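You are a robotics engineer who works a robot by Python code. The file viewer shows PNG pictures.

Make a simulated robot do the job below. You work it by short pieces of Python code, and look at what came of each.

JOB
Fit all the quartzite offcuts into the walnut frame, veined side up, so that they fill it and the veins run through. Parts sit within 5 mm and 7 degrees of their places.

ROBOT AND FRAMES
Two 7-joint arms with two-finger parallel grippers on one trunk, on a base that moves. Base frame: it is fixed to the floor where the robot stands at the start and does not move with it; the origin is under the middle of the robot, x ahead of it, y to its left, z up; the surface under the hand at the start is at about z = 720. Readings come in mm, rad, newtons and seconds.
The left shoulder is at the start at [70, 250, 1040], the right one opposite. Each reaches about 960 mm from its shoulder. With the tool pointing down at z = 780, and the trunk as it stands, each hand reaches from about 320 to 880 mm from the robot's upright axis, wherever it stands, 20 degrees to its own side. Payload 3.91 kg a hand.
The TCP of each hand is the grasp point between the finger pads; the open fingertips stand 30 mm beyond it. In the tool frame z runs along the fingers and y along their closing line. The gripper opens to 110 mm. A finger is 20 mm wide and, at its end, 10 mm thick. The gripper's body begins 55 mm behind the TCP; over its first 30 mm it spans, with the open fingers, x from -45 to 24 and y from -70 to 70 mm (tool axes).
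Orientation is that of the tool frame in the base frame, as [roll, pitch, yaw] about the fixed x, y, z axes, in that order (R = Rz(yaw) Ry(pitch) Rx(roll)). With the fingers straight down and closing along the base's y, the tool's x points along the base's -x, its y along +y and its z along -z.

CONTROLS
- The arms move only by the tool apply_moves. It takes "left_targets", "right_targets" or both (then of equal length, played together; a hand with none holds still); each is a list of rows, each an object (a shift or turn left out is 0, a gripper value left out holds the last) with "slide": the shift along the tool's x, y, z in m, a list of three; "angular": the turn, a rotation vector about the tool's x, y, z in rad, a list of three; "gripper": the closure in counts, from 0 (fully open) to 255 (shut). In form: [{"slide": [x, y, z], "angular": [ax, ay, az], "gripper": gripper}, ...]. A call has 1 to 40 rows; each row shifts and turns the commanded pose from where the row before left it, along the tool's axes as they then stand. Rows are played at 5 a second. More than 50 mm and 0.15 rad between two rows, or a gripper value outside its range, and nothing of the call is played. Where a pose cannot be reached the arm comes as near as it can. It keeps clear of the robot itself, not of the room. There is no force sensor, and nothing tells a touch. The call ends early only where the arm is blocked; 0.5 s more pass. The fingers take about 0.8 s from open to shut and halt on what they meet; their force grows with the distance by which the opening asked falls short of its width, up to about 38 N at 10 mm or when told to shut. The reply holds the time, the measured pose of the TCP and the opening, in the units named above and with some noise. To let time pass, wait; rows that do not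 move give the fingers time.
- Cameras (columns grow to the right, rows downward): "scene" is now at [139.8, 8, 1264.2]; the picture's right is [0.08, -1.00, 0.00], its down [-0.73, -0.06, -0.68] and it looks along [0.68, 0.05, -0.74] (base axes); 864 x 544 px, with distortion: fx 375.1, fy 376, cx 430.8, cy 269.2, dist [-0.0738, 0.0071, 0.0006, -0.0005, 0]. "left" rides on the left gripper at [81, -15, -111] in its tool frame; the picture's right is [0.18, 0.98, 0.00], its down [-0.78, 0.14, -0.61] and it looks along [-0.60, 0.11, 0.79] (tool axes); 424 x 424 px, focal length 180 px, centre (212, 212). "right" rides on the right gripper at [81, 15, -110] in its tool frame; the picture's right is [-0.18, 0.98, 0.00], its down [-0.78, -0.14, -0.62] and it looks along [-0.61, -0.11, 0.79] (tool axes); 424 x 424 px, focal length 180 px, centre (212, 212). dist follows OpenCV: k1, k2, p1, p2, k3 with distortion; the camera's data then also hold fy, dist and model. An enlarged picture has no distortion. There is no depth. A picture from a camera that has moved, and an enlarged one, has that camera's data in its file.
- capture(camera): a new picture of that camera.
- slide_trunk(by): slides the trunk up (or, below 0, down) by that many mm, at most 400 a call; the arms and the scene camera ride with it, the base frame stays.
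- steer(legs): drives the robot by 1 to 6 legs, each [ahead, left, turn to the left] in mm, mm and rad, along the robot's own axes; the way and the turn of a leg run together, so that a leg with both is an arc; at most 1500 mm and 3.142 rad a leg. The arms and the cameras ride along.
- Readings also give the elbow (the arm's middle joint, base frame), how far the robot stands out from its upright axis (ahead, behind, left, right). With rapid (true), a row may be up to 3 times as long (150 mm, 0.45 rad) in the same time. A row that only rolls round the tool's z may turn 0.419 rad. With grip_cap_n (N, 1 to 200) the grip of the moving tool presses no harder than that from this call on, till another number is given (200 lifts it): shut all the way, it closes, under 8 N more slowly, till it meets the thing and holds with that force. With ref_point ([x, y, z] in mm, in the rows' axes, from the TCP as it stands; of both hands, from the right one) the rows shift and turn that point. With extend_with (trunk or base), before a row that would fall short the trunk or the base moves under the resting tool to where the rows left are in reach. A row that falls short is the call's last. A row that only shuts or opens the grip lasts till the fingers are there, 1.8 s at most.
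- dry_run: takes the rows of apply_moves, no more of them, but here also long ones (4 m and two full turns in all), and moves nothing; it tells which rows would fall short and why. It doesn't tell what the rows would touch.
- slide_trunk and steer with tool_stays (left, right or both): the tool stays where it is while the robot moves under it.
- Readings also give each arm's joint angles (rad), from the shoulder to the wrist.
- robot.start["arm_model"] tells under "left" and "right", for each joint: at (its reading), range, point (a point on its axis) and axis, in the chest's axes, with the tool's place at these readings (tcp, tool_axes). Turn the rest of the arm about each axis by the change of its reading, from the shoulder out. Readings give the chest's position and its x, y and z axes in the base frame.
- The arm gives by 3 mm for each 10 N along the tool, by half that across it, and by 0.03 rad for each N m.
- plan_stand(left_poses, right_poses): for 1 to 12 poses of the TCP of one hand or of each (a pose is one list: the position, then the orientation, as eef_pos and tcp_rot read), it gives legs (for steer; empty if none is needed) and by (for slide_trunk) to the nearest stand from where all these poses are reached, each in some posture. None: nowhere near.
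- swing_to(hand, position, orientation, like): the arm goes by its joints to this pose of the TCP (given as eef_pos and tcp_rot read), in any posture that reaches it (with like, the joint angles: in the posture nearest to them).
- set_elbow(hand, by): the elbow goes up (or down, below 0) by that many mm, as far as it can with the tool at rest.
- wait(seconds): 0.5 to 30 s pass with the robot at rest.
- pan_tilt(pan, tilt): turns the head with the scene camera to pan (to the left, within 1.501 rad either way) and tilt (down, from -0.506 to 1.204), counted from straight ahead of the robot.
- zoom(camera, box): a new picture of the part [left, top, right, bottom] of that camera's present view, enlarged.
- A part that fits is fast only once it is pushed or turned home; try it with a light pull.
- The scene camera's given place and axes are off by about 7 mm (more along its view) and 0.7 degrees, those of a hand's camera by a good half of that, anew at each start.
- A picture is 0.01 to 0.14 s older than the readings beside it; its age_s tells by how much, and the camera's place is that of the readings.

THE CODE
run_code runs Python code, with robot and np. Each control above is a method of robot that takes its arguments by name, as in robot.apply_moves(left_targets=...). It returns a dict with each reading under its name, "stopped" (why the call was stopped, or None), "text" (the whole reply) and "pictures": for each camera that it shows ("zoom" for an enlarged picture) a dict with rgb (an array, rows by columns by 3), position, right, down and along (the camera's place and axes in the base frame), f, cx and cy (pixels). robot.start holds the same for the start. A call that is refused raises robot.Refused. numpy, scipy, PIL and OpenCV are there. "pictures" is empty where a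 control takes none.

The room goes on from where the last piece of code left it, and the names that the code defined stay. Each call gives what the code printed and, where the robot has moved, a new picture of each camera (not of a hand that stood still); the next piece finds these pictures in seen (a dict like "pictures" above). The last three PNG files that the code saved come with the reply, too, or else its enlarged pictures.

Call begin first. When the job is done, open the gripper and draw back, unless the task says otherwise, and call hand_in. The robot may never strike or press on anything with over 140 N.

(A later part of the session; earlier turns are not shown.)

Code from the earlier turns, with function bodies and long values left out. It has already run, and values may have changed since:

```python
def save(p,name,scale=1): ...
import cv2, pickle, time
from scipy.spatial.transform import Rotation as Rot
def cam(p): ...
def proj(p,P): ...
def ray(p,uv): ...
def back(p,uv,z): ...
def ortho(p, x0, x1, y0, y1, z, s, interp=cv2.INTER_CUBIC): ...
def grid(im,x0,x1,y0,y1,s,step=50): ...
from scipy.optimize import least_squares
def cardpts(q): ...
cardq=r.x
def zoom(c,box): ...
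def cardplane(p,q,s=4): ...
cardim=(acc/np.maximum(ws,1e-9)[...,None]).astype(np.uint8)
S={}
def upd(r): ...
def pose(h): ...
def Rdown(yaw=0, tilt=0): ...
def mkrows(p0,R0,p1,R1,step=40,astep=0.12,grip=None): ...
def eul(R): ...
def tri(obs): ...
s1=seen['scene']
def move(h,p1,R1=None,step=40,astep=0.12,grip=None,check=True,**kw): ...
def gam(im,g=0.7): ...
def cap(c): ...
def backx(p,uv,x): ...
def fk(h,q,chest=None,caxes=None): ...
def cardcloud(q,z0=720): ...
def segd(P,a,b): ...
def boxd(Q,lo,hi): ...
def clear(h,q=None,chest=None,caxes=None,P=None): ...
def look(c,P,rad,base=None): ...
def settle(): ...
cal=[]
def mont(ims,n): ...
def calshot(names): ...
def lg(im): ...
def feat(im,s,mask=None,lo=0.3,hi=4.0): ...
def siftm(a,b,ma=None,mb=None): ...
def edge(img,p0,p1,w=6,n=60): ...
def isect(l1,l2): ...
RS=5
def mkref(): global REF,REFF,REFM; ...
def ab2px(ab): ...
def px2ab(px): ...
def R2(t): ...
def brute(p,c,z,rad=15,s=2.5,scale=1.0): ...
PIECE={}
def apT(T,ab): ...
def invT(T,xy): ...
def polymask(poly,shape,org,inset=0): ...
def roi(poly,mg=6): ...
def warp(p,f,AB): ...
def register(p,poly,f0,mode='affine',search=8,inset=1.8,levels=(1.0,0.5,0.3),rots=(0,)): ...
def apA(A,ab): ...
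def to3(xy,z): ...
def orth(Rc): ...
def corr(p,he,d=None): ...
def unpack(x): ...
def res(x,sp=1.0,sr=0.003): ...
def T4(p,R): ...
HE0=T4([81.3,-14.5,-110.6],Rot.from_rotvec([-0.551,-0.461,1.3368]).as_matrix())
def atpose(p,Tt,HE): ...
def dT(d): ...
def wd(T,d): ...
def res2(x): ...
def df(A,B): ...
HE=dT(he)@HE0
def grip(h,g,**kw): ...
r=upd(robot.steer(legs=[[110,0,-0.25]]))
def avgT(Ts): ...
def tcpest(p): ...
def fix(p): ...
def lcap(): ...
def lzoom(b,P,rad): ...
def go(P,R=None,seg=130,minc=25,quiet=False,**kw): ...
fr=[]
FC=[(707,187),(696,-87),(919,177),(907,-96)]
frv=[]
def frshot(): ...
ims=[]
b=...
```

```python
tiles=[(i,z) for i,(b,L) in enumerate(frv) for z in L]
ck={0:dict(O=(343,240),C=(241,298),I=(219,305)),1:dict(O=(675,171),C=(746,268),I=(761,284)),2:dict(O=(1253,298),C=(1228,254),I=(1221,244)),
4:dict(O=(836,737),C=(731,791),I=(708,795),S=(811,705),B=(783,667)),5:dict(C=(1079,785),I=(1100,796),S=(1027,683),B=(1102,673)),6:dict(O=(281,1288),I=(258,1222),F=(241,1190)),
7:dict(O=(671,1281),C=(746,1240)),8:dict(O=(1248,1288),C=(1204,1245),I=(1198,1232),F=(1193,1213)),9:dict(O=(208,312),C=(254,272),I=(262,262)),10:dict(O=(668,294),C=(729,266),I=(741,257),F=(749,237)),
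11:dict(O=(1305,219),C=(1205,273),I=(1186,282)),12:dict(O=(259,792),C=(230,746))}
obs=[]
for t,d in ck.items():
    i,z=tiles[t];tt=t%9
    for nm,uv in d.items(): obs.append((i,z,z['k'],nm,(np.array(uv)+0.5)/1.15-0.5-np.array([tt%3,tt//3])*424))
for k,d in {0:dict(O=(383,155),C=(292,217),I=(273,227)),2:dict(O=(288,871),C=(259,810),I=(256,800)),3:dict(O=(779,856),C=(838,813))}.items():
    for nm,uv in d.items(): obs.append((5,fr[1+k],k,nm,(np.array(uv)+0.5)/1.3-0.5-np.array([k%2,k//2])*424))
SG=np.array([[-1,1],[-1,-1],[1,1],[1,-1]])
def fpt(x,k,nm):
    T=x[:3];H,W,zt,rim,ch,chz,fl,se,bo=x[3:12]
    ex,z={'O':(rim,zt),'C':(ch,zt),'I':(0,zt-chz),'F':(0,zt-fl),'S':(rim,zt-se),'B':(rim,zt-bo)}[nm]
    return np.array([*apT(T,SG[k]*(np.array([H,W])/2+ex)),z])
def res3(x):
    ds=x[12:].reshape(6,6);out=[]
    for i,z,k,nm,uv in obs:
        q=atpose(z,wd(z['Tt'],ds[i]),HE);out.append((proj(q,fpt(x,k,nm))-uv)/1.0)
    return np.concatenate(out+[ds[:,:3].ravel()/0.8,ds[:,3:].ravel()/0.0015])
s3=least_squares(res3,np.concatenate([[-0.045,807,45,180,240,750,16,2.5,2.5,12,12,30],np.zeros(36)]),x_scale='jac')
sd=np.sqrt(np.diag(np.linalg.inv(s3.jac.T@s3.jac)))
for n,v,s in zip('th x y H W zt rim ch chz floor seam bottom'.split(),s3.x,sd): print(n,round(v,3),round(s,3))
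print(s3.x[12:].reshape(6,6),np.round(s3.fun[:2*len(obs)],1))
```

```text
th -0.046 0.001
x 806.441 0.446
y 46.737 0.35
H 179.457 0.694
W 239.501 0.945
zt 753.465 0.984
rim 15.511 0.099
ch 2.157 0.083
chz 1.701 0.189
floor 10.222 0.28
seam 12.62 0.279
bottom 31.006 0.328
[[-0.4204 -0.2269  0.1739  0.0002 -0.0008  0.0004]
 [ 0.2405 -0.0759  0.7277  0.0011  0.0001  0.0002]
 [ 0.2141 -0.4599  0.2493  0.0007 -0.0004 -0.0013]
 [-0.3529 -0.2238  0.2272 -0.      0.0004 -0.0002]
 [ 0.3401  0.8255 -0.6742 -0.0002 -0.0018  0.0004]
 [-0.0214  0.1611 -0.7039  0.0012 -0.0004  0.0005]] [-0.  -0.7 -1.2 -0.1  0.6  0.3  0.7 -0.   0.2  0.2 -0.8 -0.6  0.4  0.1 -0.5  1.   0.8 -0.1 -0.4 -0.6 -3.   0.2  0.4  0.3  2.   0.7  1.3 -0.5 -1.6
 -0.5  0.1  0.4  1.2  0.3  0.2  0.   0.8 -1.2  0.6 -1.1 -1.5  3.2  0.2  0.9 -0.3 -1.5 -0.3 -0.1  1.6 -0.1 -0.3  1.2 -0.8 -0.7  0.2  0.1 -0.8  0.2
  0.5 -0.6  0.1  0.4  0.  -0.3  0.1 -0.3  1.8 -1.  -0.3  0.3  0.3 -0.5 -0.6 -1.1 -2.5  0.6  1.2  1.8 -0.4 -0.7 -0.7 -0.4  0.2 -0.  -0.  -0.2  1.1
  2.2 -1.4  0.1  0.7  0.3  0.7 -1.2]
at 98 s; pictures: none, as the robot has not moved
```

```python
FX=s3.x[:12].copy()
go([780,60,1000],Rdown(0))
upd(robot.slide_trunk(by=130))
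PC1={'G':(757,326),'H':(772,245),'I':(853,432),'J':(930,303),'K':(958,422),'L':(932,538),'M':(748,573),'N':(745,738),'O':(936,742),'P':(865,818),'Q':(607,735),'R':(602,828)}
sv={n:[] for n in PC1}
def survey(names):
    settle();b=lcap()
    for n in names:
        P=np.array([*PC1[n],740.]);uv=proj(b,P)
        if 15<uv[0]<409 and 15<uv[1]<225: sv[n].append(lzoom(b,P,48))
go([880,330,1090],Rdown(0));survey('GHIJKLM')
go([860,600,1150],Rdown(0));survey('LMNOPQR')
go([740,740,1150],Rdown(0));survey('NOPQR')
def otile(z,c,zz=740,r=50,s=3.5,g=0.75,lab=None):
    im=grid(gam(ortho(z,c[0]-r,c[0]+r,c[1]-r,c[1]+r,zz,s),g),c[0]-r,c[0]+r,c[1]-r,c[1]+r,s,20)
    if lab: cv2.putText(im,lab,(im.shape[1]-60,im.shape[0]-10),0,0.7,(255,0,0),2)
    return im
print({n:len(v) for n,v in sv.items()})
save(mont([otile(sv[n][-1],PC1[n],lab=n) for n in PC1 if sv[n]],4),'a.png')
```

```text
at [781.8  59.9 998. ] err [-1.8  0.1  2. ] {'upper': 191, 'fore': 181, 'wrist': 255, 'hand': 194}
at [ 878.6  329.8 1089.5] err [1.4 0.2 0.5] {'upper': 321, 'fore': 284, 'wrist': 256, 'hand': 225}
at [ 861.5  596.1 1149.4] err [-1.5  3.9  0.6] {'upper': 349, 'fore': 315, 'wrist': 280, 'hand': 225}
at [ 740.3  740.7 1152.9] err [-0.3 -0.7 -2.9] {'upper': 396, 'fore': 305, 'wrist': 231, 'hand': 149}
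{'G': 1, 'H': 1, 'I': 1, 'J': 1, 'K': 1, 'L': 2, 'M': 2, 'N': 2, 'O': 2, 'P': 2, 'Q': 1, 'R': 1}
at 114 s; pictures: scene, right, left, a.png
```

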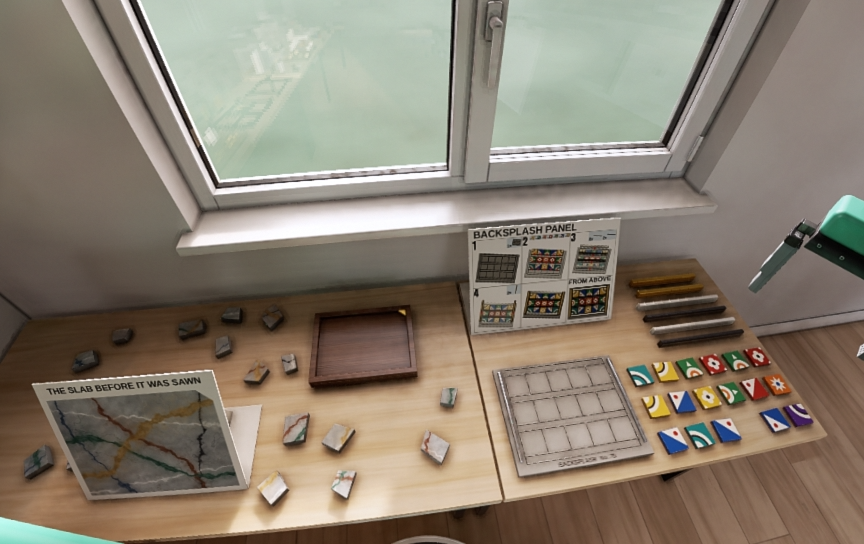

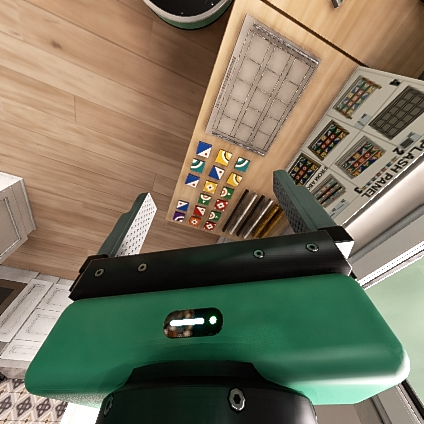

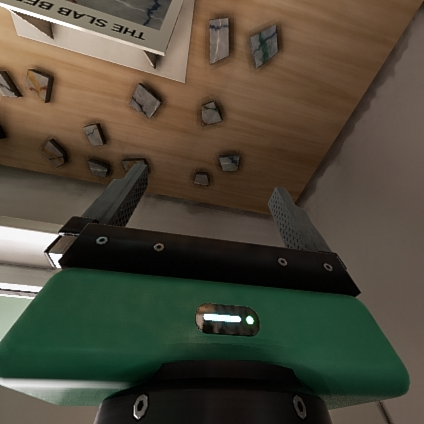

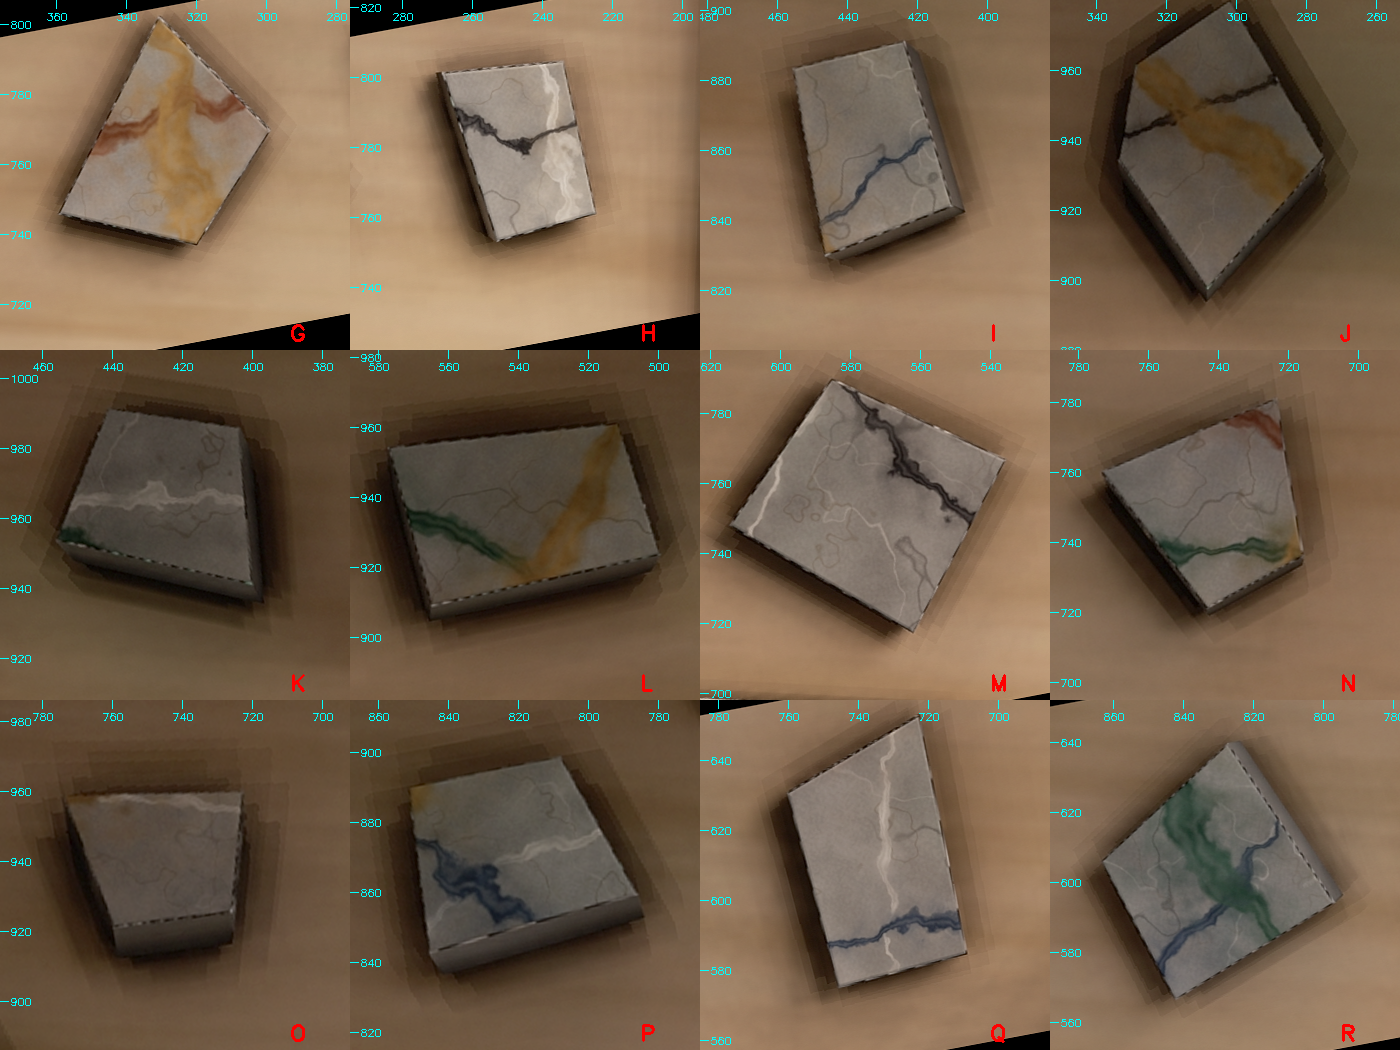

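```python
clicks1={'G':[(160,16),(269,130),(197,244),(60,212)],'H':[(442,73),(563,62),(595,213),(497,241)],'I':[(793,69),(906,41),(951,209),(826,257)],
'J':[(1135,63),(1230,0),(1324,157),(1207,294),(1118,160)],'K':[(110,409),(239,427),(253,584),(58,540)],'L':[(390,449),(616,424),(657,553),(429,604)],
'M':[(833,379),(1005,461),(913,630),(731,526)],'N':[(1103,472),(1276,401),(1301,558),(1209,608)],'O':[(68,795),(243,793),(233,910),(114,925)],
'P':[(410,787),(562,756),(637,895),(429,952)],'Q':[(788,794),(918,716),(966,953),(838,988)],'R':[(1103,861),(1229,742),(1337,901),(1176,997)]}
for k,n in enumerate(PC1):
    z=sv[n][-1];c=np.array(PC1[n],float);q=np.array(clicks1[n],float)-[k%4*350,k//4*350]
    xy=np.stack([c[0]+50-q[:,1]/3.5,c[1]+50-q[:,0]/3.5],-1)
    (sc,t,ab),s2_=brute(z,xy.mean(0),740,15 if n not in 'LG' else 17); T=np.array([t,*(xy.mean(0)-R2(t)@ab)])
    poly=invT(T,xy)
    A,sc2=register(z,poly,lambda ab:proj(z,to3(apT(T,ab),740)),search=3)
    Ai=cv2.invertAffineTransform(A);poly=apA(Ai,poly)
    PIECE[n]=dict(poly=poly,T=T,A=A,view=z)
    print(n,round(sc,2),round(s2_,2),ab,round(sc2,2),A[:,:2].ravel())
for k,z in enumerate(cal[:6]):
    n=z['name'];P=PIECE[n]
    if 'A' not in P:
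        A,sc2=register(z,P['poly'],lambda ab:proj(z,to3(apT(P['T'],ab),738)),search=3)
        P['poly']=apA(cv2.invertAffineTransform(A),P['poly']);P['A']=A;P['view']=z
def layout():
    im=gam(REF,0.7).copy()
    for n,P in PIECE.items():
        cv2.polylines(im,[np.round(ab2px(P['poly'])*16).astype(np.int32)],True,(255,255,0),1,cv2.LINE_AA,4)
        cv2.putText(im,n,tuple(ab2px(P['poly'].mean(0)).astype(int)),0,1.2,(255,0,255),2)
    return im
save(layout(),'a.png')
```

```text
G 0.94 0.45 [22.7 -0.5] 1.0 [ 0.9928 -0.0113  0.0118  0.9949]
H 0.86 0.51 [ 21.5 -95.7] 0.96 [ 0.9949 -0.0277  0.0264  0.9932]
I 0.93 0.6 [-21.3  92.7] 0.98 [ 0.9925  0.001  -0.0008  0.9952]
J 0.93 0.51 [ 65.5 -91.7] 0.97 [ 0.9927 -0.0058  0.0061  0.9944]
K 0.89 0.49 [-68.5  -5.3] 0.96 [ 0.9923  0.006  -0.0064  0.9931]
L 0.89 0.51 [-22.1  32.7] 0.98 [ 0.9942  0.0294 -0.0284  0.9951]
M 0.9 0.4 [-24.1 -92.5] 0.96 [ 0.9952  0.0076 -0.0078  0.9961]
N 0.86 0.5 [22.3 47.5] 0.99 [ 0.9924 -0.0368  0.0363  0.9949]
O 0.76 0.33 [ 21.9 -49.7] 0.91 [ 0.9932 -0.0116  0.0117  0.9923]
P 0.89 0.55 [-66.9  45.5] 0.98 [ 0.9908  0.0025 -0.002   0.9969]
Q 0.73 0.55 [69.5 87.5] 0.98 [ 0.9919 -0.0116  0.0117  0.9963]
R 0.93 0.48 [22.7 94.7] 0.99 [ 0.991  -0.0249  0.025   0.9979]
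at 114 s; pictures: a.png
```

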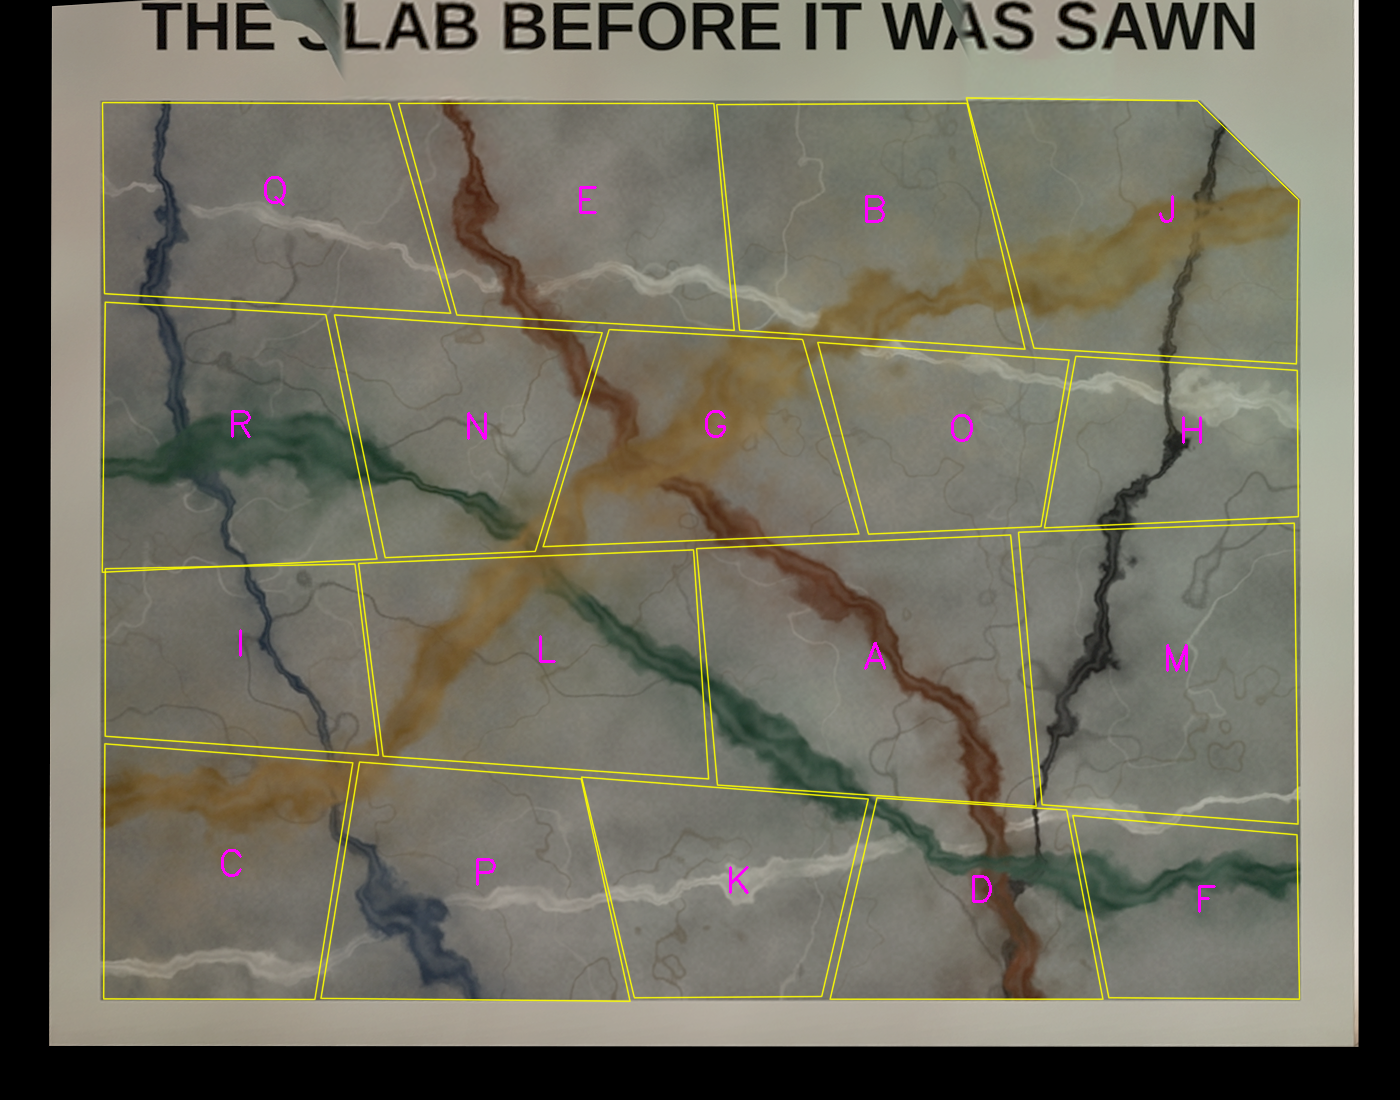

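```python
go([760,560,1200],Rdown(0));settle();bc1=lcap();zc_b=lzoom(bc1,[690,500,740],230)
go([540,500,1200],Rdown(0));settle();bc2=lcap();zc_f=lzoom(bc2,[570,500,860],260)
print(zc_f['f'])
a,b=siftm(zc_f['rgb'],cardim);H,inl=cv2.findHomography(a,b,cv2.RANSAC,4);print(inl.sum(),len(a));inl=inl.ravel()>0
def cardP(q,px):
    x,y,a_,t,s,z0=q
    ex=np.array([np.sin(a_),-np.cos(a_),0]); n=np.array([np.cos(a_),np.sin(a_),0]);up=n*np.sin(t)+np.array([0,0,np.cos(t)])
    return np.array([x,y,z0])+ex*(px[:,:1]/4*s)+up*((cardq[5]-px[:,1:]/4)*s)
rr=least_squares(lambda q:np.append((proj(zc_f,cardP(q,b[inl]))-a[inl]).ravel(),(q[5]-724)/1),[511,698,-0.05,0.52,1,724],loss='soft_l1');print(rr.x,np.std(rr.fun))
cc=cardP(rr.x,np.array([[0,0],[1487,0],[1487,1231],[0,1231.]]));print(cc)
im=bc1['rgb'].copy()
cv2.polylines(im,[np.round(proj(bc1,cc)).astype(np.int32)],True,(255,0,0),1);save(im,'a.png',2)
save(zc_f,'b.png',1.5)
```

```text
at [ 759.3  559.5 1200.9] err [ 0.7  0.5 -0.9] {'upper': 417, 'fore': 346, 'wrist': 280, 'hand': 202}
at [ 540.3  501.2 1199.8] err [-0.3 -1.2  0.2] {'upper': 517, 'fore': 361, 'wrist': 284, 'hand': 209}
279.1
87 145
[506.4721 678.4528  -0.0484   0.5278   0.9748 724.    ] 0.21776357398037657
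[[657.4881 671.1426 983.3225]
 [639.9667 309.1793 983.3225]
 [489.0412 316.4851 724.1555]
 [506.5627 678.4484 724.1555]]
at 120 s; pictures: scene, left, a.png, b.png
```

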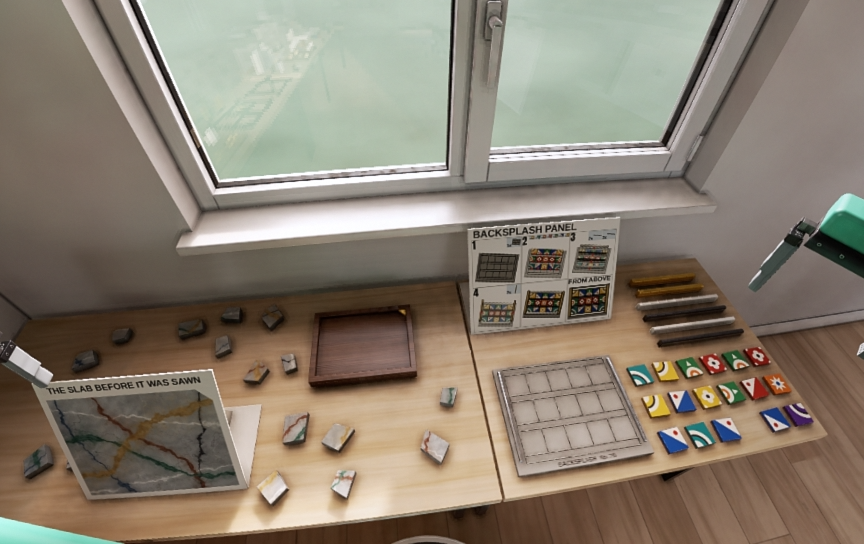

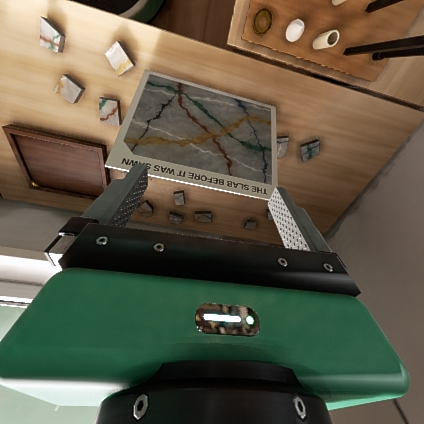

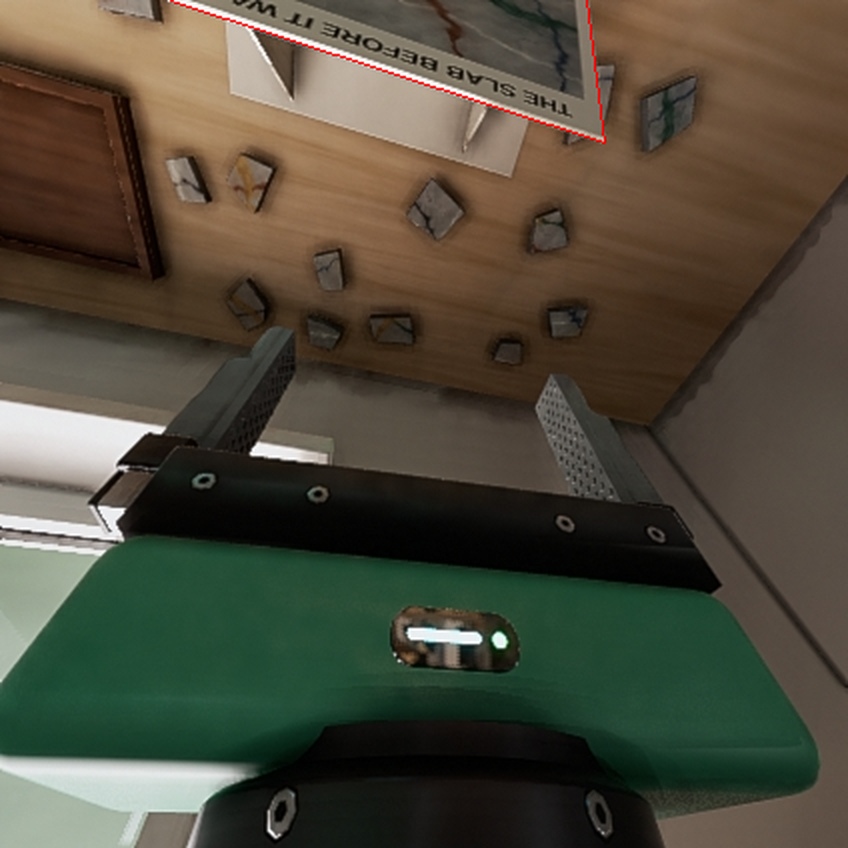

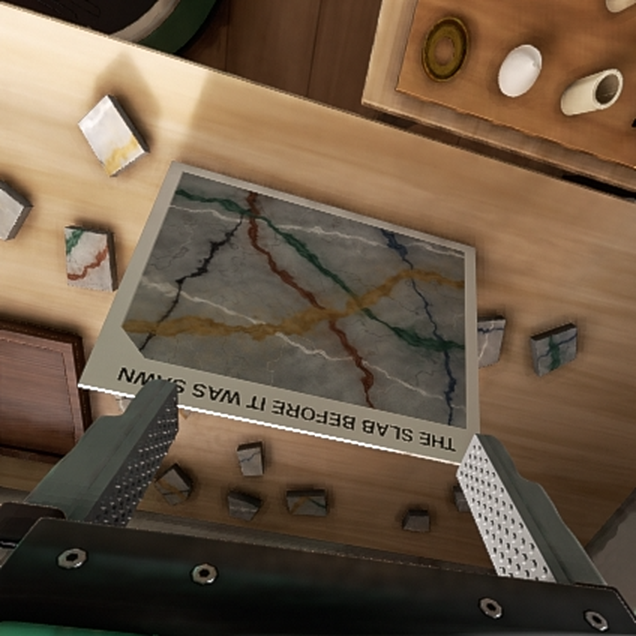

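```python
a_,b_=np.meshgrid(np.linspace(0,1,60),np.linspace(0,1,50))
CARD=(cc[3]+a_[...,None]*(cc[2]-cc[3])+b_[...,None]*(cc[0]-cc[3])).reshape(-1,3)
CARD=np.vstack([CARD,CARD+[4,0,-2]])
print('gusset/base',back(bc1,np.array([[115,46],[256,89],[147,50],[233,76]]),725))
for base,top in (((125,435),(48,397)),((110,465),(27,430)),((88,498),(5,468)),((95,436),(10,388))):
    B=back(s1,np.array(base,float),745);hh=least_squares(lambda h:proj(s1,B+[0,0,h[0]])-top,[200]);print('rod',B,hh.x,hh.fun)
go([600,150,1150],Rdown(0))
hv=[]
for yaw in(0,-1.57):
    go([600,60,1080],Rdown(yaw));settle();t,R=pose('left')
    z=look('scene',t+[0,0,100],170);im=z['rgb'].copy()
    def drawbox(lo,hi,col):
        V=np.array([[x,y,zz] for x in(lo[0],hi[0]) for y in(lo[1],hi[1]) for zz in(lo[2],hi[2])]);uv=np.round(proj(z,V@R.T+t)).astype(int)
        for i in range(8):
            for j in(1,2,4):
                if not i&j: cv2.line(im,tuple(uv[i]),tuple(uv[i|j]),col,1)
    drawbox([-45,-70,-115],[30,70,-55],(255,0,0));drawbox([-10,55,-55],[10,65,30],(255,255,0));drawbox([-10,-65,-55],[10,-55,30],(255,255,0));drawbox([60,-35,-150],[105,5,-100],(0,0,255))
    hv.append(im)
save(mont(hv,1),'a.png',1.3)
```

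```text
gusset/base [[679.757  308.9732 725.    ]
 [698.8876 669.5262 725.    ]
 [672.9176 383.9564 725.    ]
 [683.2112 601.4495 725.    ]]
rod [369.0187 789.4517 745.    ] [249.2998] [ 4.2794 -6.7579]
rod [297.3091 785.4074 745.    ] [248.8734] [ 2.3914 -4.7004]
rod [222.7084 795.4273 745.    ] [230.6407] [ 0.0795 -0.2113]
rod [355.8009 868.4267 745.    ] [266.4402] [ 0.2033 -0.3457]
at [ 596.7  149.1 1149.2] err [3.3 0.9 0.8] {'upper': 339, 'fore': 316, 'wrist': 265, 'hand': 166}
at [ 600.9   57.8 1079.8] err [-0.9  2.2  0.2] {'upper': 278, 'fore': 261, 'wrist': 270, 'hand': 192}
at [ 599.6   62.1 1080.4] err [ 0.4 -2.1 -0.4] {'upper': 304, 'fore': 278, 'wrist': 267, 'hand': 233}
at 131 s; pictures: scene, left, a.png
```

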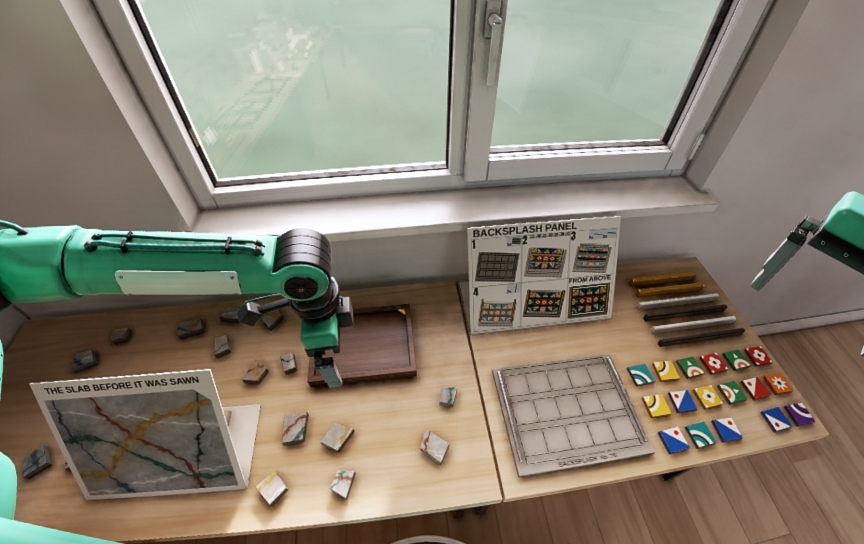

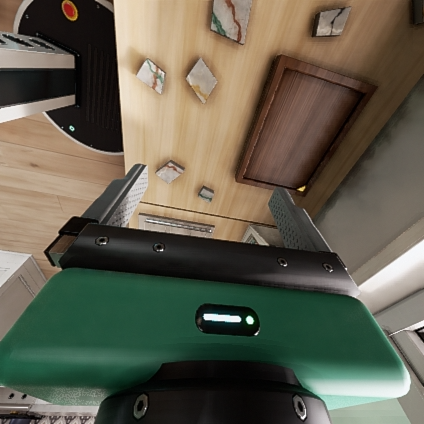

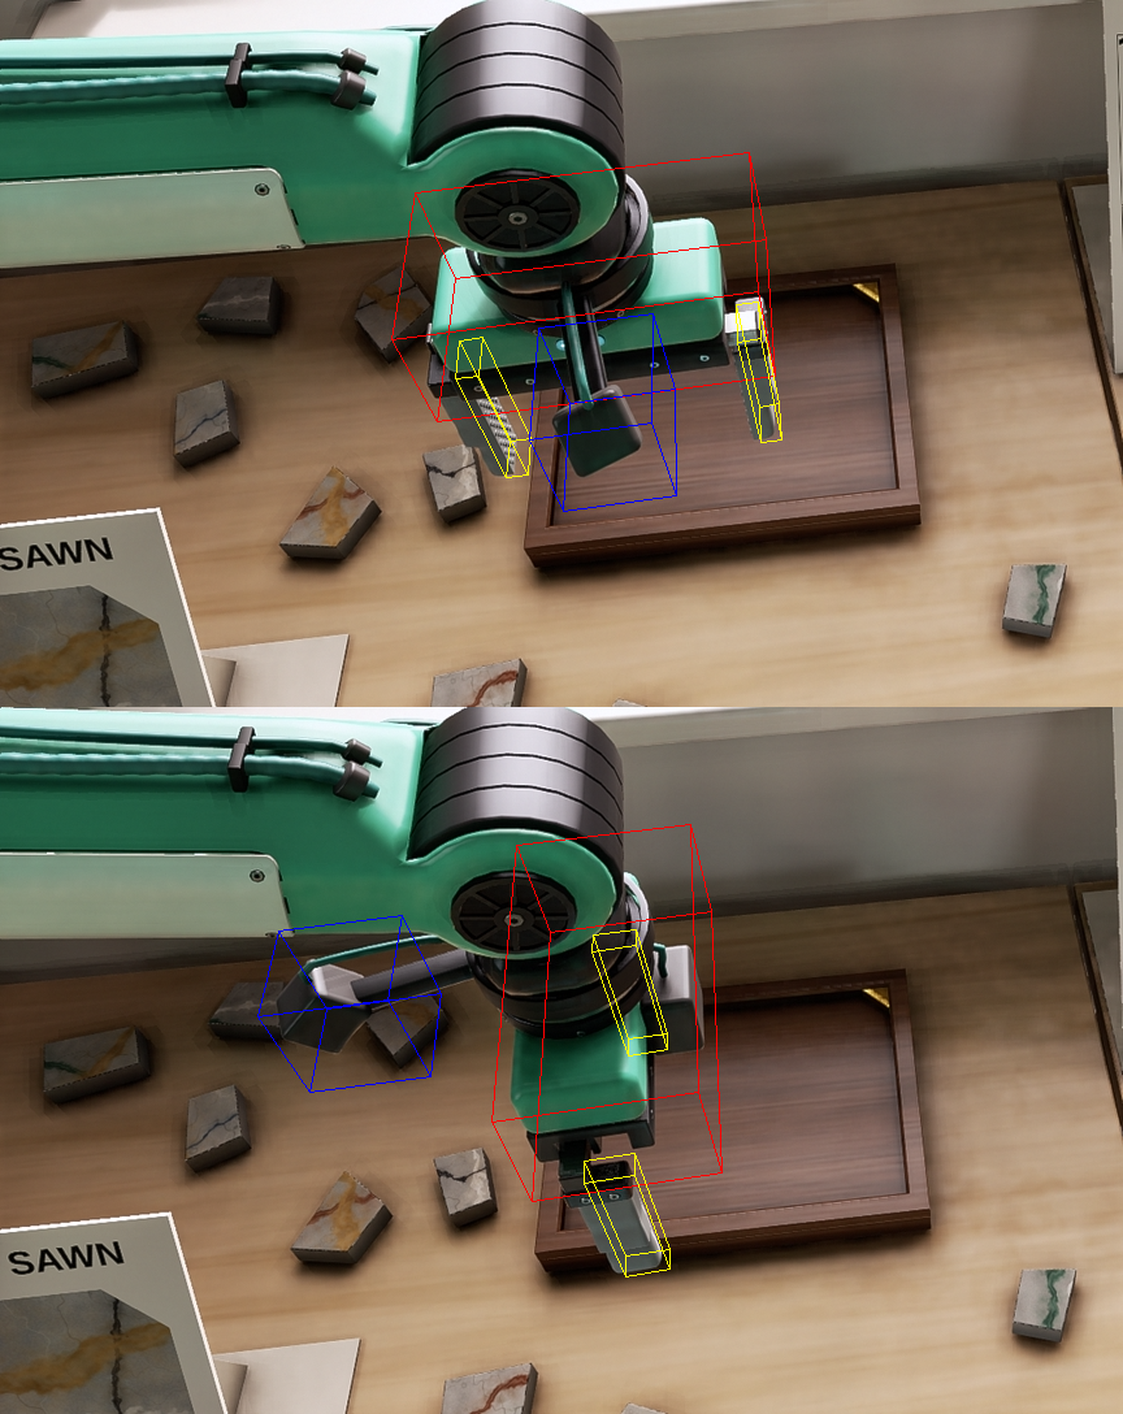

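```python
ka,kb=178.7/180,238.7/240
SW,SH=238.7,178.7;mkref()
for n,P in PIECE.items():
    W=apT(P['T'],apA(P['A'],P['poly']))   # world corners
    P['poly']=P['poly']*[ka,kb];P['W']=W
def fitT(ab,xy):
    a=ab-ab.mean(0);b=xy-xy.mean(0);t=np.arctan2((a[:,0]*b[:,1]-a[:,1]*b[:,0]).sum(),(a*b).sum())
    return np.array([t,*(xy.mean(0)-R2(t)@ab.mean(0))])
for n,P in PIECE.items():
    P['T']=fitT(P['poly'],P['W']);print(n,P['W'].mean(0).round(),round(np.degrees(P['T'][0]-FX[0])))
RODS=np.array([[x,y,z] for x in(370,300,222,150) for y in(780,870) for z in range(740,1030,20)],float)
OBST=np.vstack([CARD,RODS])
def clear(h,q=None,chest=None,caxes=None,P=None):
    if q is None: q=S[h+'_joint angles']
    if P is None: P=OBST
    t,R,pts,axs=fk(h,q,chest,caxes)
    if chest is None: d=pose(h)[0]-t; t=t+d; pts=pts+d*np.array([0,0,.2,.5,.7,1,1])[:,None]
    Q=(P-t)@R
    return dict(upper=round(segd(P,pts[1],pts[3])-75),fore=round(min(segd(P,pts[3],pts[4])-62,segd(P,pts[4],pts[5])-52)),wrist=round(min(segd(P,pts[5],t-R[:,2]*100)-42,segd(P,pts[5]-axs[5]*20,pts[5]+axs[5]*20)-42)),
       hand=round(min(boxd(Q,[-50,-70,-125],[30,70,-55]),boxd(Q,[-12,-72,-55],[12,72,30]),boxd(Q,[30,-40,-150],[108,10,-95]))))
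upd(robot.slide_trunk(by=-100))
go([600,60,900],Rdown(-0.6));go([570,118,800],Rdown(-0.65));settle();b=lcap()
cB=PIECE['B']['W'].mean(0);zB=lzoom(b,[*cB,740],42)
ims=[lzoom(b,[*w,732],12) for w in PIECE['B']['W']]
save(zB,'a.png',2);save(mont([gam(i['rgb']) for i in ims],2),'b.png',1.5)
```

```text
A [601. 219.] 89
B [565. 121.] 54
C [477. 261.] 43
D [466. 111.] 70
E [507. -97.] -39
F [ 619. -153.] -108
G [764. 327.] -117
H [780. 245.] -72
I [862. 434.] -73
J [941. 309.] 127
K [968. 425.] 174
L [937. 539.] -167
M [755. 574.] -118
N [749. 739.] 29
O [942. 745.] 7
P [873. 822.] 18
Q [610. 734.] 107
R [602. 832.] 124
at [601.6  63.1 899.8] err [-1.6 -3.1  0.2] {'upper': 152, 'fore': 118, 'wrist': 208, 'hand': 172}
at [570.7 117.6 802.1] err [-0.7  0.4 -2.1] {'upper': 138, 'fore': 70, 'wrist': 153, 'hand': 120}
at 137 s; pictures: scene, right, left, a.png, b.png
```

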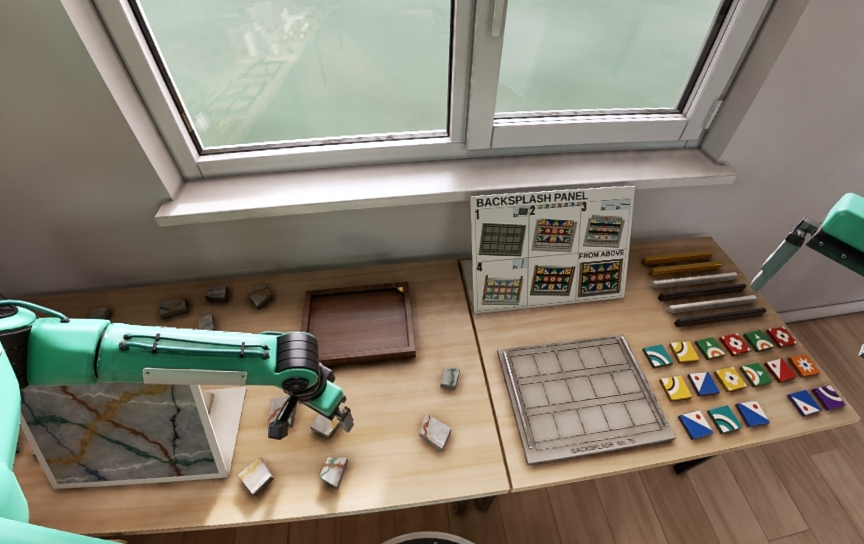

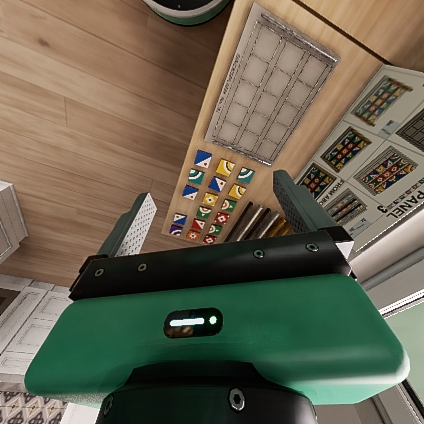

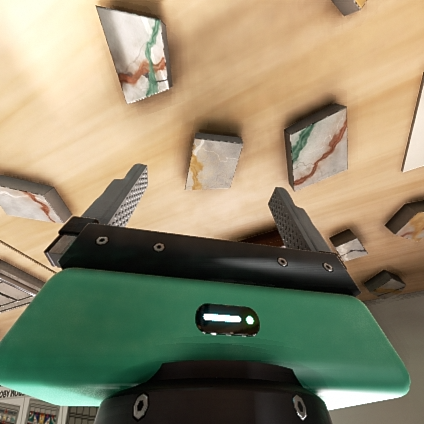

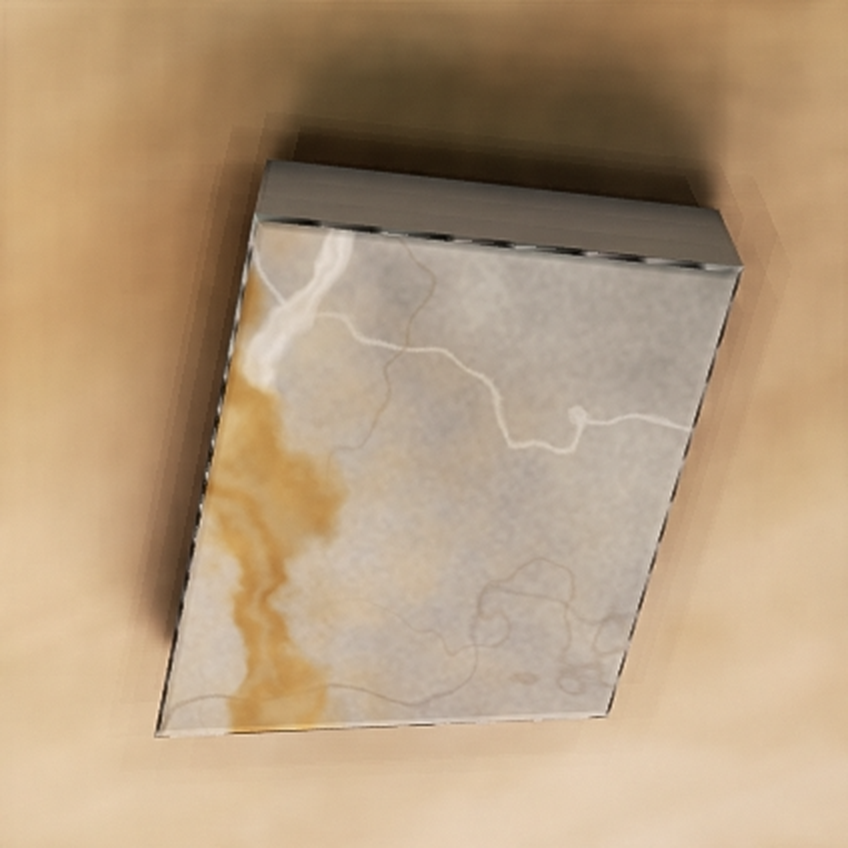

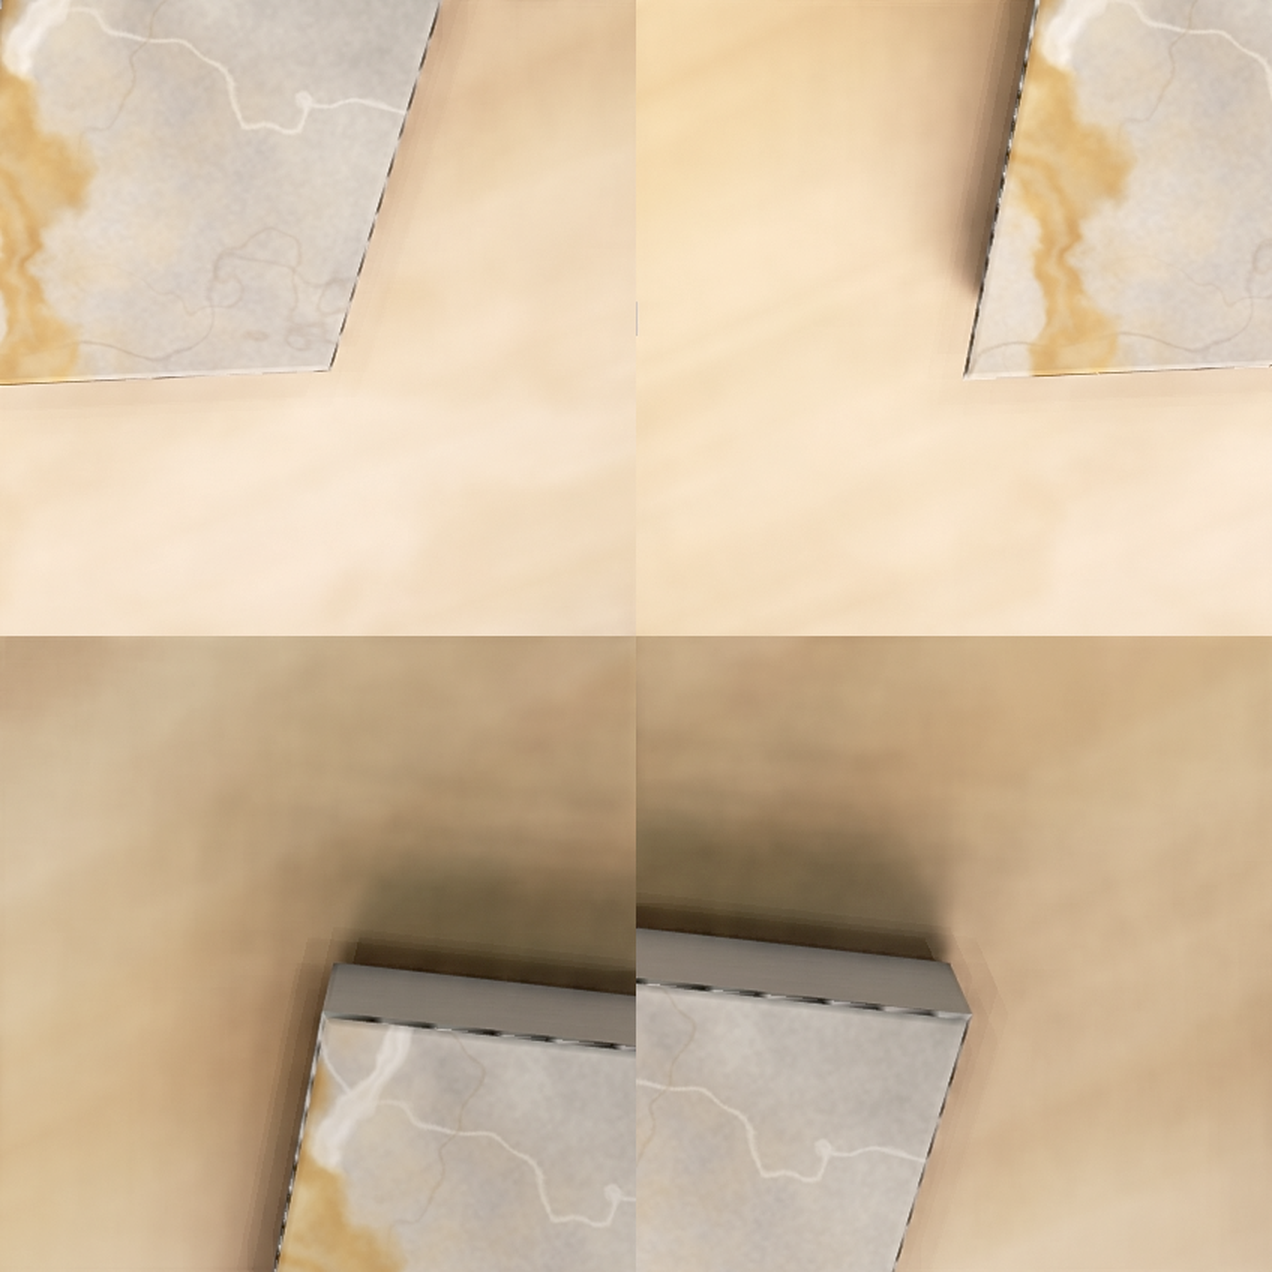

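```python
def P4(T,z): return T4([T[1],T[2],z],Rot.from_euler('z',T[0]).as_matrix())
def tf(T,P): return np.asarray(P)@T[:3,:3].T+T[:3,3]
def projT(p,Tt,P):
    Tc=Tt@HE;q=(np.asarray(P)-Tc[:3,3])@Tc[:3,:3]
    return np.stack([p['f']*q[...,0]/q[...,2]+p['cx'],p['f']*q[...,1]/q[...,2]+p['cy']],-1)
def boxpts(lo,hi): return np.array([[x,y,z] for x in(lo[0],hi[0]) for y in(lo[1],hi[1]) for z in(lo[2],hi[2])],float)
def occmask(p,gap,held=None,fingers=True):
    m=np.zeros(p['rgb'].shape[:2],np.uint8);I=np.eye(4)
    def hull(V): cv2.fillConvexPoly(m,cv2.convexHull(np.clip(projT(p,I,V),-2e4,2e4).astype(np.int32)),1)
    for sg in(-1,1):
        hull(boxpts([-11,sg*(gap/2-0.2),-5],[11.5,sg*(gap/2+12),31]));hull(boxpts([-13,sg*(gap/2-0.2),-58],[13,sg*(gap/2+19),9]))
    hull(boxpts([-45,-75,-90],[24,75,-53]))
    if held is not None: hull(held)
    return m
def prism(n,Tp,grow=1.0):
    pl=PIECE[n]['poly'];d=pl-pl.mean(0);pl=pl+d/np.linalg.norm(d,axis=1)[:,None]*grow*1.4
    return tf(Tp,np.vstack([to3(pl,0.3),to3(pl,-TH-0.5)]))
TH=18.
def meas(p,n,Tt,Tp,search=0,rots=(0,)):
    poly=PIECE[n]['poly'];f0=lambda ab:projT(p,Tt,tf(Tp,to3(ab,0)))
    A,sc=register(p,poly,f0,search=search,rots=rots,levels=(0.8,0.3) if not search else (0.6,0.3))
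    if A is None: return None
    f1=lambda ab:f0(apA(A,ab));q=poly[:4]
    Hi=cv2.getPerspectiveTransform(f1(q).astype(np.float32),q.astype(np.float32))
    lo,hi,AB=roi(poly);im,ok=warp(p,f1,AB);M=polymask(poly,AB.shape[:2],lo,2.2)*ok
    F=np.tanh(feat(REF[lo[1]:hi[1],lo[0]:hi[0]],RS,M,0.35,3.5)/0.15);e=cv2.erode(M.astype(np.uint8),np.ones((5,5),np.uint8))>0
    ga=np.gradient(F,axis=0)*e[...,None];gb=np.gradient(F,axis=1)*e[...,None];pts=[];Ls=[];n_=50
    for i in range(0,F.shape[0],n_):
        for j in range(0,F.shape[1],n_):
            s=np.s_[i:i+n_,j:j+n_]
            if e[s].sum()<100: continue
            a,b=ga[s].ravel(),gb[s].ravel();G=np.array([[a@a,a@b],[a@b,b@b]])
            pts.append(AB[s][e[s]].mean(0));Ls.append(G)
    if len(pts)<4: return None
    Ls=np.array(Ls);Ls=Ls/np.sqrt(np.trace(Ls,axis1=1,axis2=2))[:,None,None];Ls=Ls/np.trace(Ls.sum(0))*2*e.sum()/1e4/4
    return dict(n=n,p=p,Hi=Hi,ab=np.array(pts),L=np.linalg.cholesky(Ls+1e-9*np.eye(2)),sc=sc,f1=f1,A=A)
def mres(m,Tt,Tp,sig=0.012):
    uv=projT(m['p'],Tt,tf(Tp,to3(m['ab'],0)));h=np.c_[uv,np.ones(len(uv))]@m['Hi'].T;d=h[:,:2]/h[:,2:]-m['ab']
    return np.einsum('ni,nij->nj',d,m['L']).ravel()/sig
def pz(b,n,Tp,Tt=None,held=None,mg=7):
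    Tt=b['Tt'] if Tt is None else Tt
    pl=PIECE[n]['poly'];d=pl-pl.mean(0);pl=pl+d/np.linalg.norm(d,axis=1)[:,None]*mg
    uv=projT(b,Tt,tf(Tp,to3(pl,0)));lo=uv.min(0);hi=uv.max(0);ce=(lo+hi)/2;h=np.clip((hi-lo).max()/2,36,120);ce=np.clip(ce,h,424-h)
    z=dict(zoom('left',[ce[0]-h,ce[1]-h,ce[0]+h,ce[1]+h]));z=atpose(z,Tt,HE);z['Tt']=Tt;z['occ']=occmask(z,b['gap'],held);return z
ZT=740.
def test_snap(names,search=3):
    settle();b=lcap();ms=[]
    for n in names:
        Tp=P4(PIECE[n]['T'],ZT);m=meas(pz(b,n,Tp),n,b['Tt'],Tp,search);ms.append(m)
    return b,ms
t0=time.time();b,ms=test_snap('ABD');print([m['sc'] for m in ms],time.time()-t0)
def r_(x):
    Tt=wd(b['Tt'],x[:6]);return np.concatenate([mres(m,Tt,P4(PIECE[m['n']]['T']+x[6+3*i:9+3*i],ZT)) for i,m in enumerate(ms)]+[x[:6]/[.7,.7,.7,.0015,.0015,.0015]])
s_=least_squares(r_,np.zeros(15),x_scale='jac');print(s_.x,np.sqrt(np.diag(np.linalg.inv(s_.jac.T@s_.jac)))[:6],2*s_.cost)
for i,m in enumerate(ms): PIECE[m['n']]['T']=PIECE[m['n']]['T']+s_.x[6+3*i:9+3*i]
Tprev=wd(b['Tt'],s_.x[:6])
# thickness from B's near side
z=atpose(zB,Tprev,HE)
for top,bot in(((254,215),(268,160)),((742,266),(719,210))):
    Pt=back(z,(np.array(top)+.5)/2-.5,ZT-0.6);hh=least_squares(lambda h:proj(z,Pt-[0,0,h[0]])-((np.array(bot)+.5)/2-.5),[18]);print('thick',hh.x+0.6,hh.fun)
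def rel(d,rv=(0,0,0),n=1,**kw):
    R=pose('left')[1] if 'R' not in kw else kw.pop('R')
    rows=mkrows(np.zeros(3),R,np.array(d,float),Rot.from_rotvec(rv).as_matrix()@R,step=max(np.linalg.norm(d)/n,1e-3)*1.0001 if np.linalg.norm(d)/n<45 else 45)
    r=upd(robot.apply_moves(left_targets=rows,**kw))
    if r['stopped']: print('STOPPED',r['stopped'])
    return r
for d in([0,0,0],[0.5,0,0],[-0.5,0,0],[0,0.5,0],[0,-1,0],[0,0,-10],[0,0,-10],[0.3,0.3,0],[0,0,20]):
    rel(d);b,ms=test_snap('ABD',2)
    s_=least_squares(lambda x:np.concatenate([mres(m,wd(b['Tt'],x),P4(PIECE[m['n']]['T'],ZT)) for m in ms if m and m['sc']>0.8]+[x/[2,2,2,.01,.01,.01]]),np.zeros(6),x_scale='jac')
    Tn=wd(b['Tt'],s_.x);print(d,df(Tn,Tprev).round(2),'vs read',s_.x.round(4),round(2*s_.cost));Tprev=Tn
save(np.zeros((8,8,3),np.uint8),'a.png')
```

```text
[0.9953704476356506, 0.9811481237411499, 0.9303581118583679] 9.03652024269104
[-0.     -0.0001  0.6747 -0.0008  0.0013  0.      0.0053  2.2316 -1.1552  0.0046  3.3776 -0.8889  0.0063  3.2873 -1.2394] [0.7    0.7    0.0705 0.0006 0.0007 0.0015] 33.08390982234993
thick [18.954] [-0.4207 -0.1003]
thick [18.0216] [-0.5411  0.2347]
[0, 0, 0] [ 0.04 -0.06  0.01 -0.27  0.18 -0.03] vs read [ 0.0369 -0.0556  0.679  -0.001   0.0015 -0.    ] 32
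[0.5, 0, 0] [-0.43 -0.69 -0.97  0.21 -0.03 -0.01] vs read [-0.4301  0.4866  0.5433 -0.0009  0.0018 -0.0001] 37
[-0.5, 0, 0] [-0.28 -0.45 -0.63 -0.06 -0.04  0.05] vs read [-0.1857 -0.4064  0.3088 -0.002   0.0023 -0.0005] 42
[0, 0.5, 0] [-0.13  0.56 -0.63 -0.19 -0.01 -0.04] vs read [-0.9034 -0.2307  0.4966 -0.0011  0.0022 -0.0006] 36
[0, -1, 0] [ 0.63 -0.95 -0.22 -0.1  -0.11  0.12] vs read [-0.3749 -0.1154  0.8231 -0.0023  0.0013 -0.    ] 36
[0, 0, -10] [-0.52 -0.75 -9.72  0.3  -0.03 -0.15] vs read [-0.5105  0.0544  0.1347 -0.0009  0.0017 -0.0008] 16
[0, 0, -10] [-0.21 -0.7  -9.53 -0.08 -0.14 -0.12] vs read [-0.2989 -0.8742  0.317  -0.0017  0.0011 -0.0004] 25
[0.3, 0.3, 0] [-0.16  0.58 -0.74  0.41 -0.03  0.15] vs read [-0.2023 -0.7884  0.1548 -0.0014  0.0009 -0.0006] 17
[0, 0, 20] [-0.1  -0.72 21.04 -0.69  0.78  0.15] vs read [-0.5083  0.051  -0.2339 -0.0025  0.0029  0.0003] 38
at 147 s; pictures: scene, left, a.png
```

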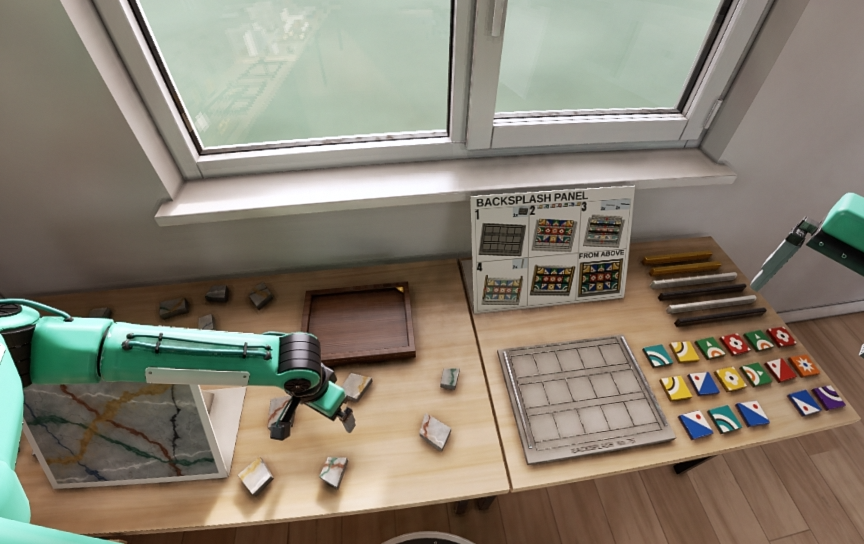

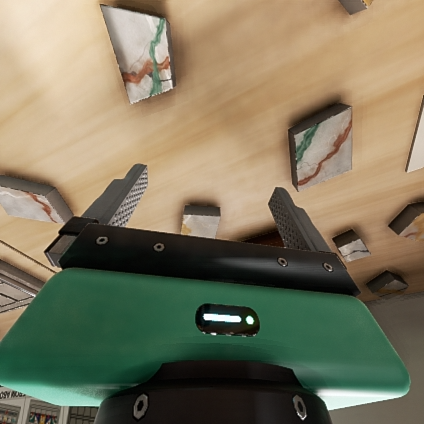

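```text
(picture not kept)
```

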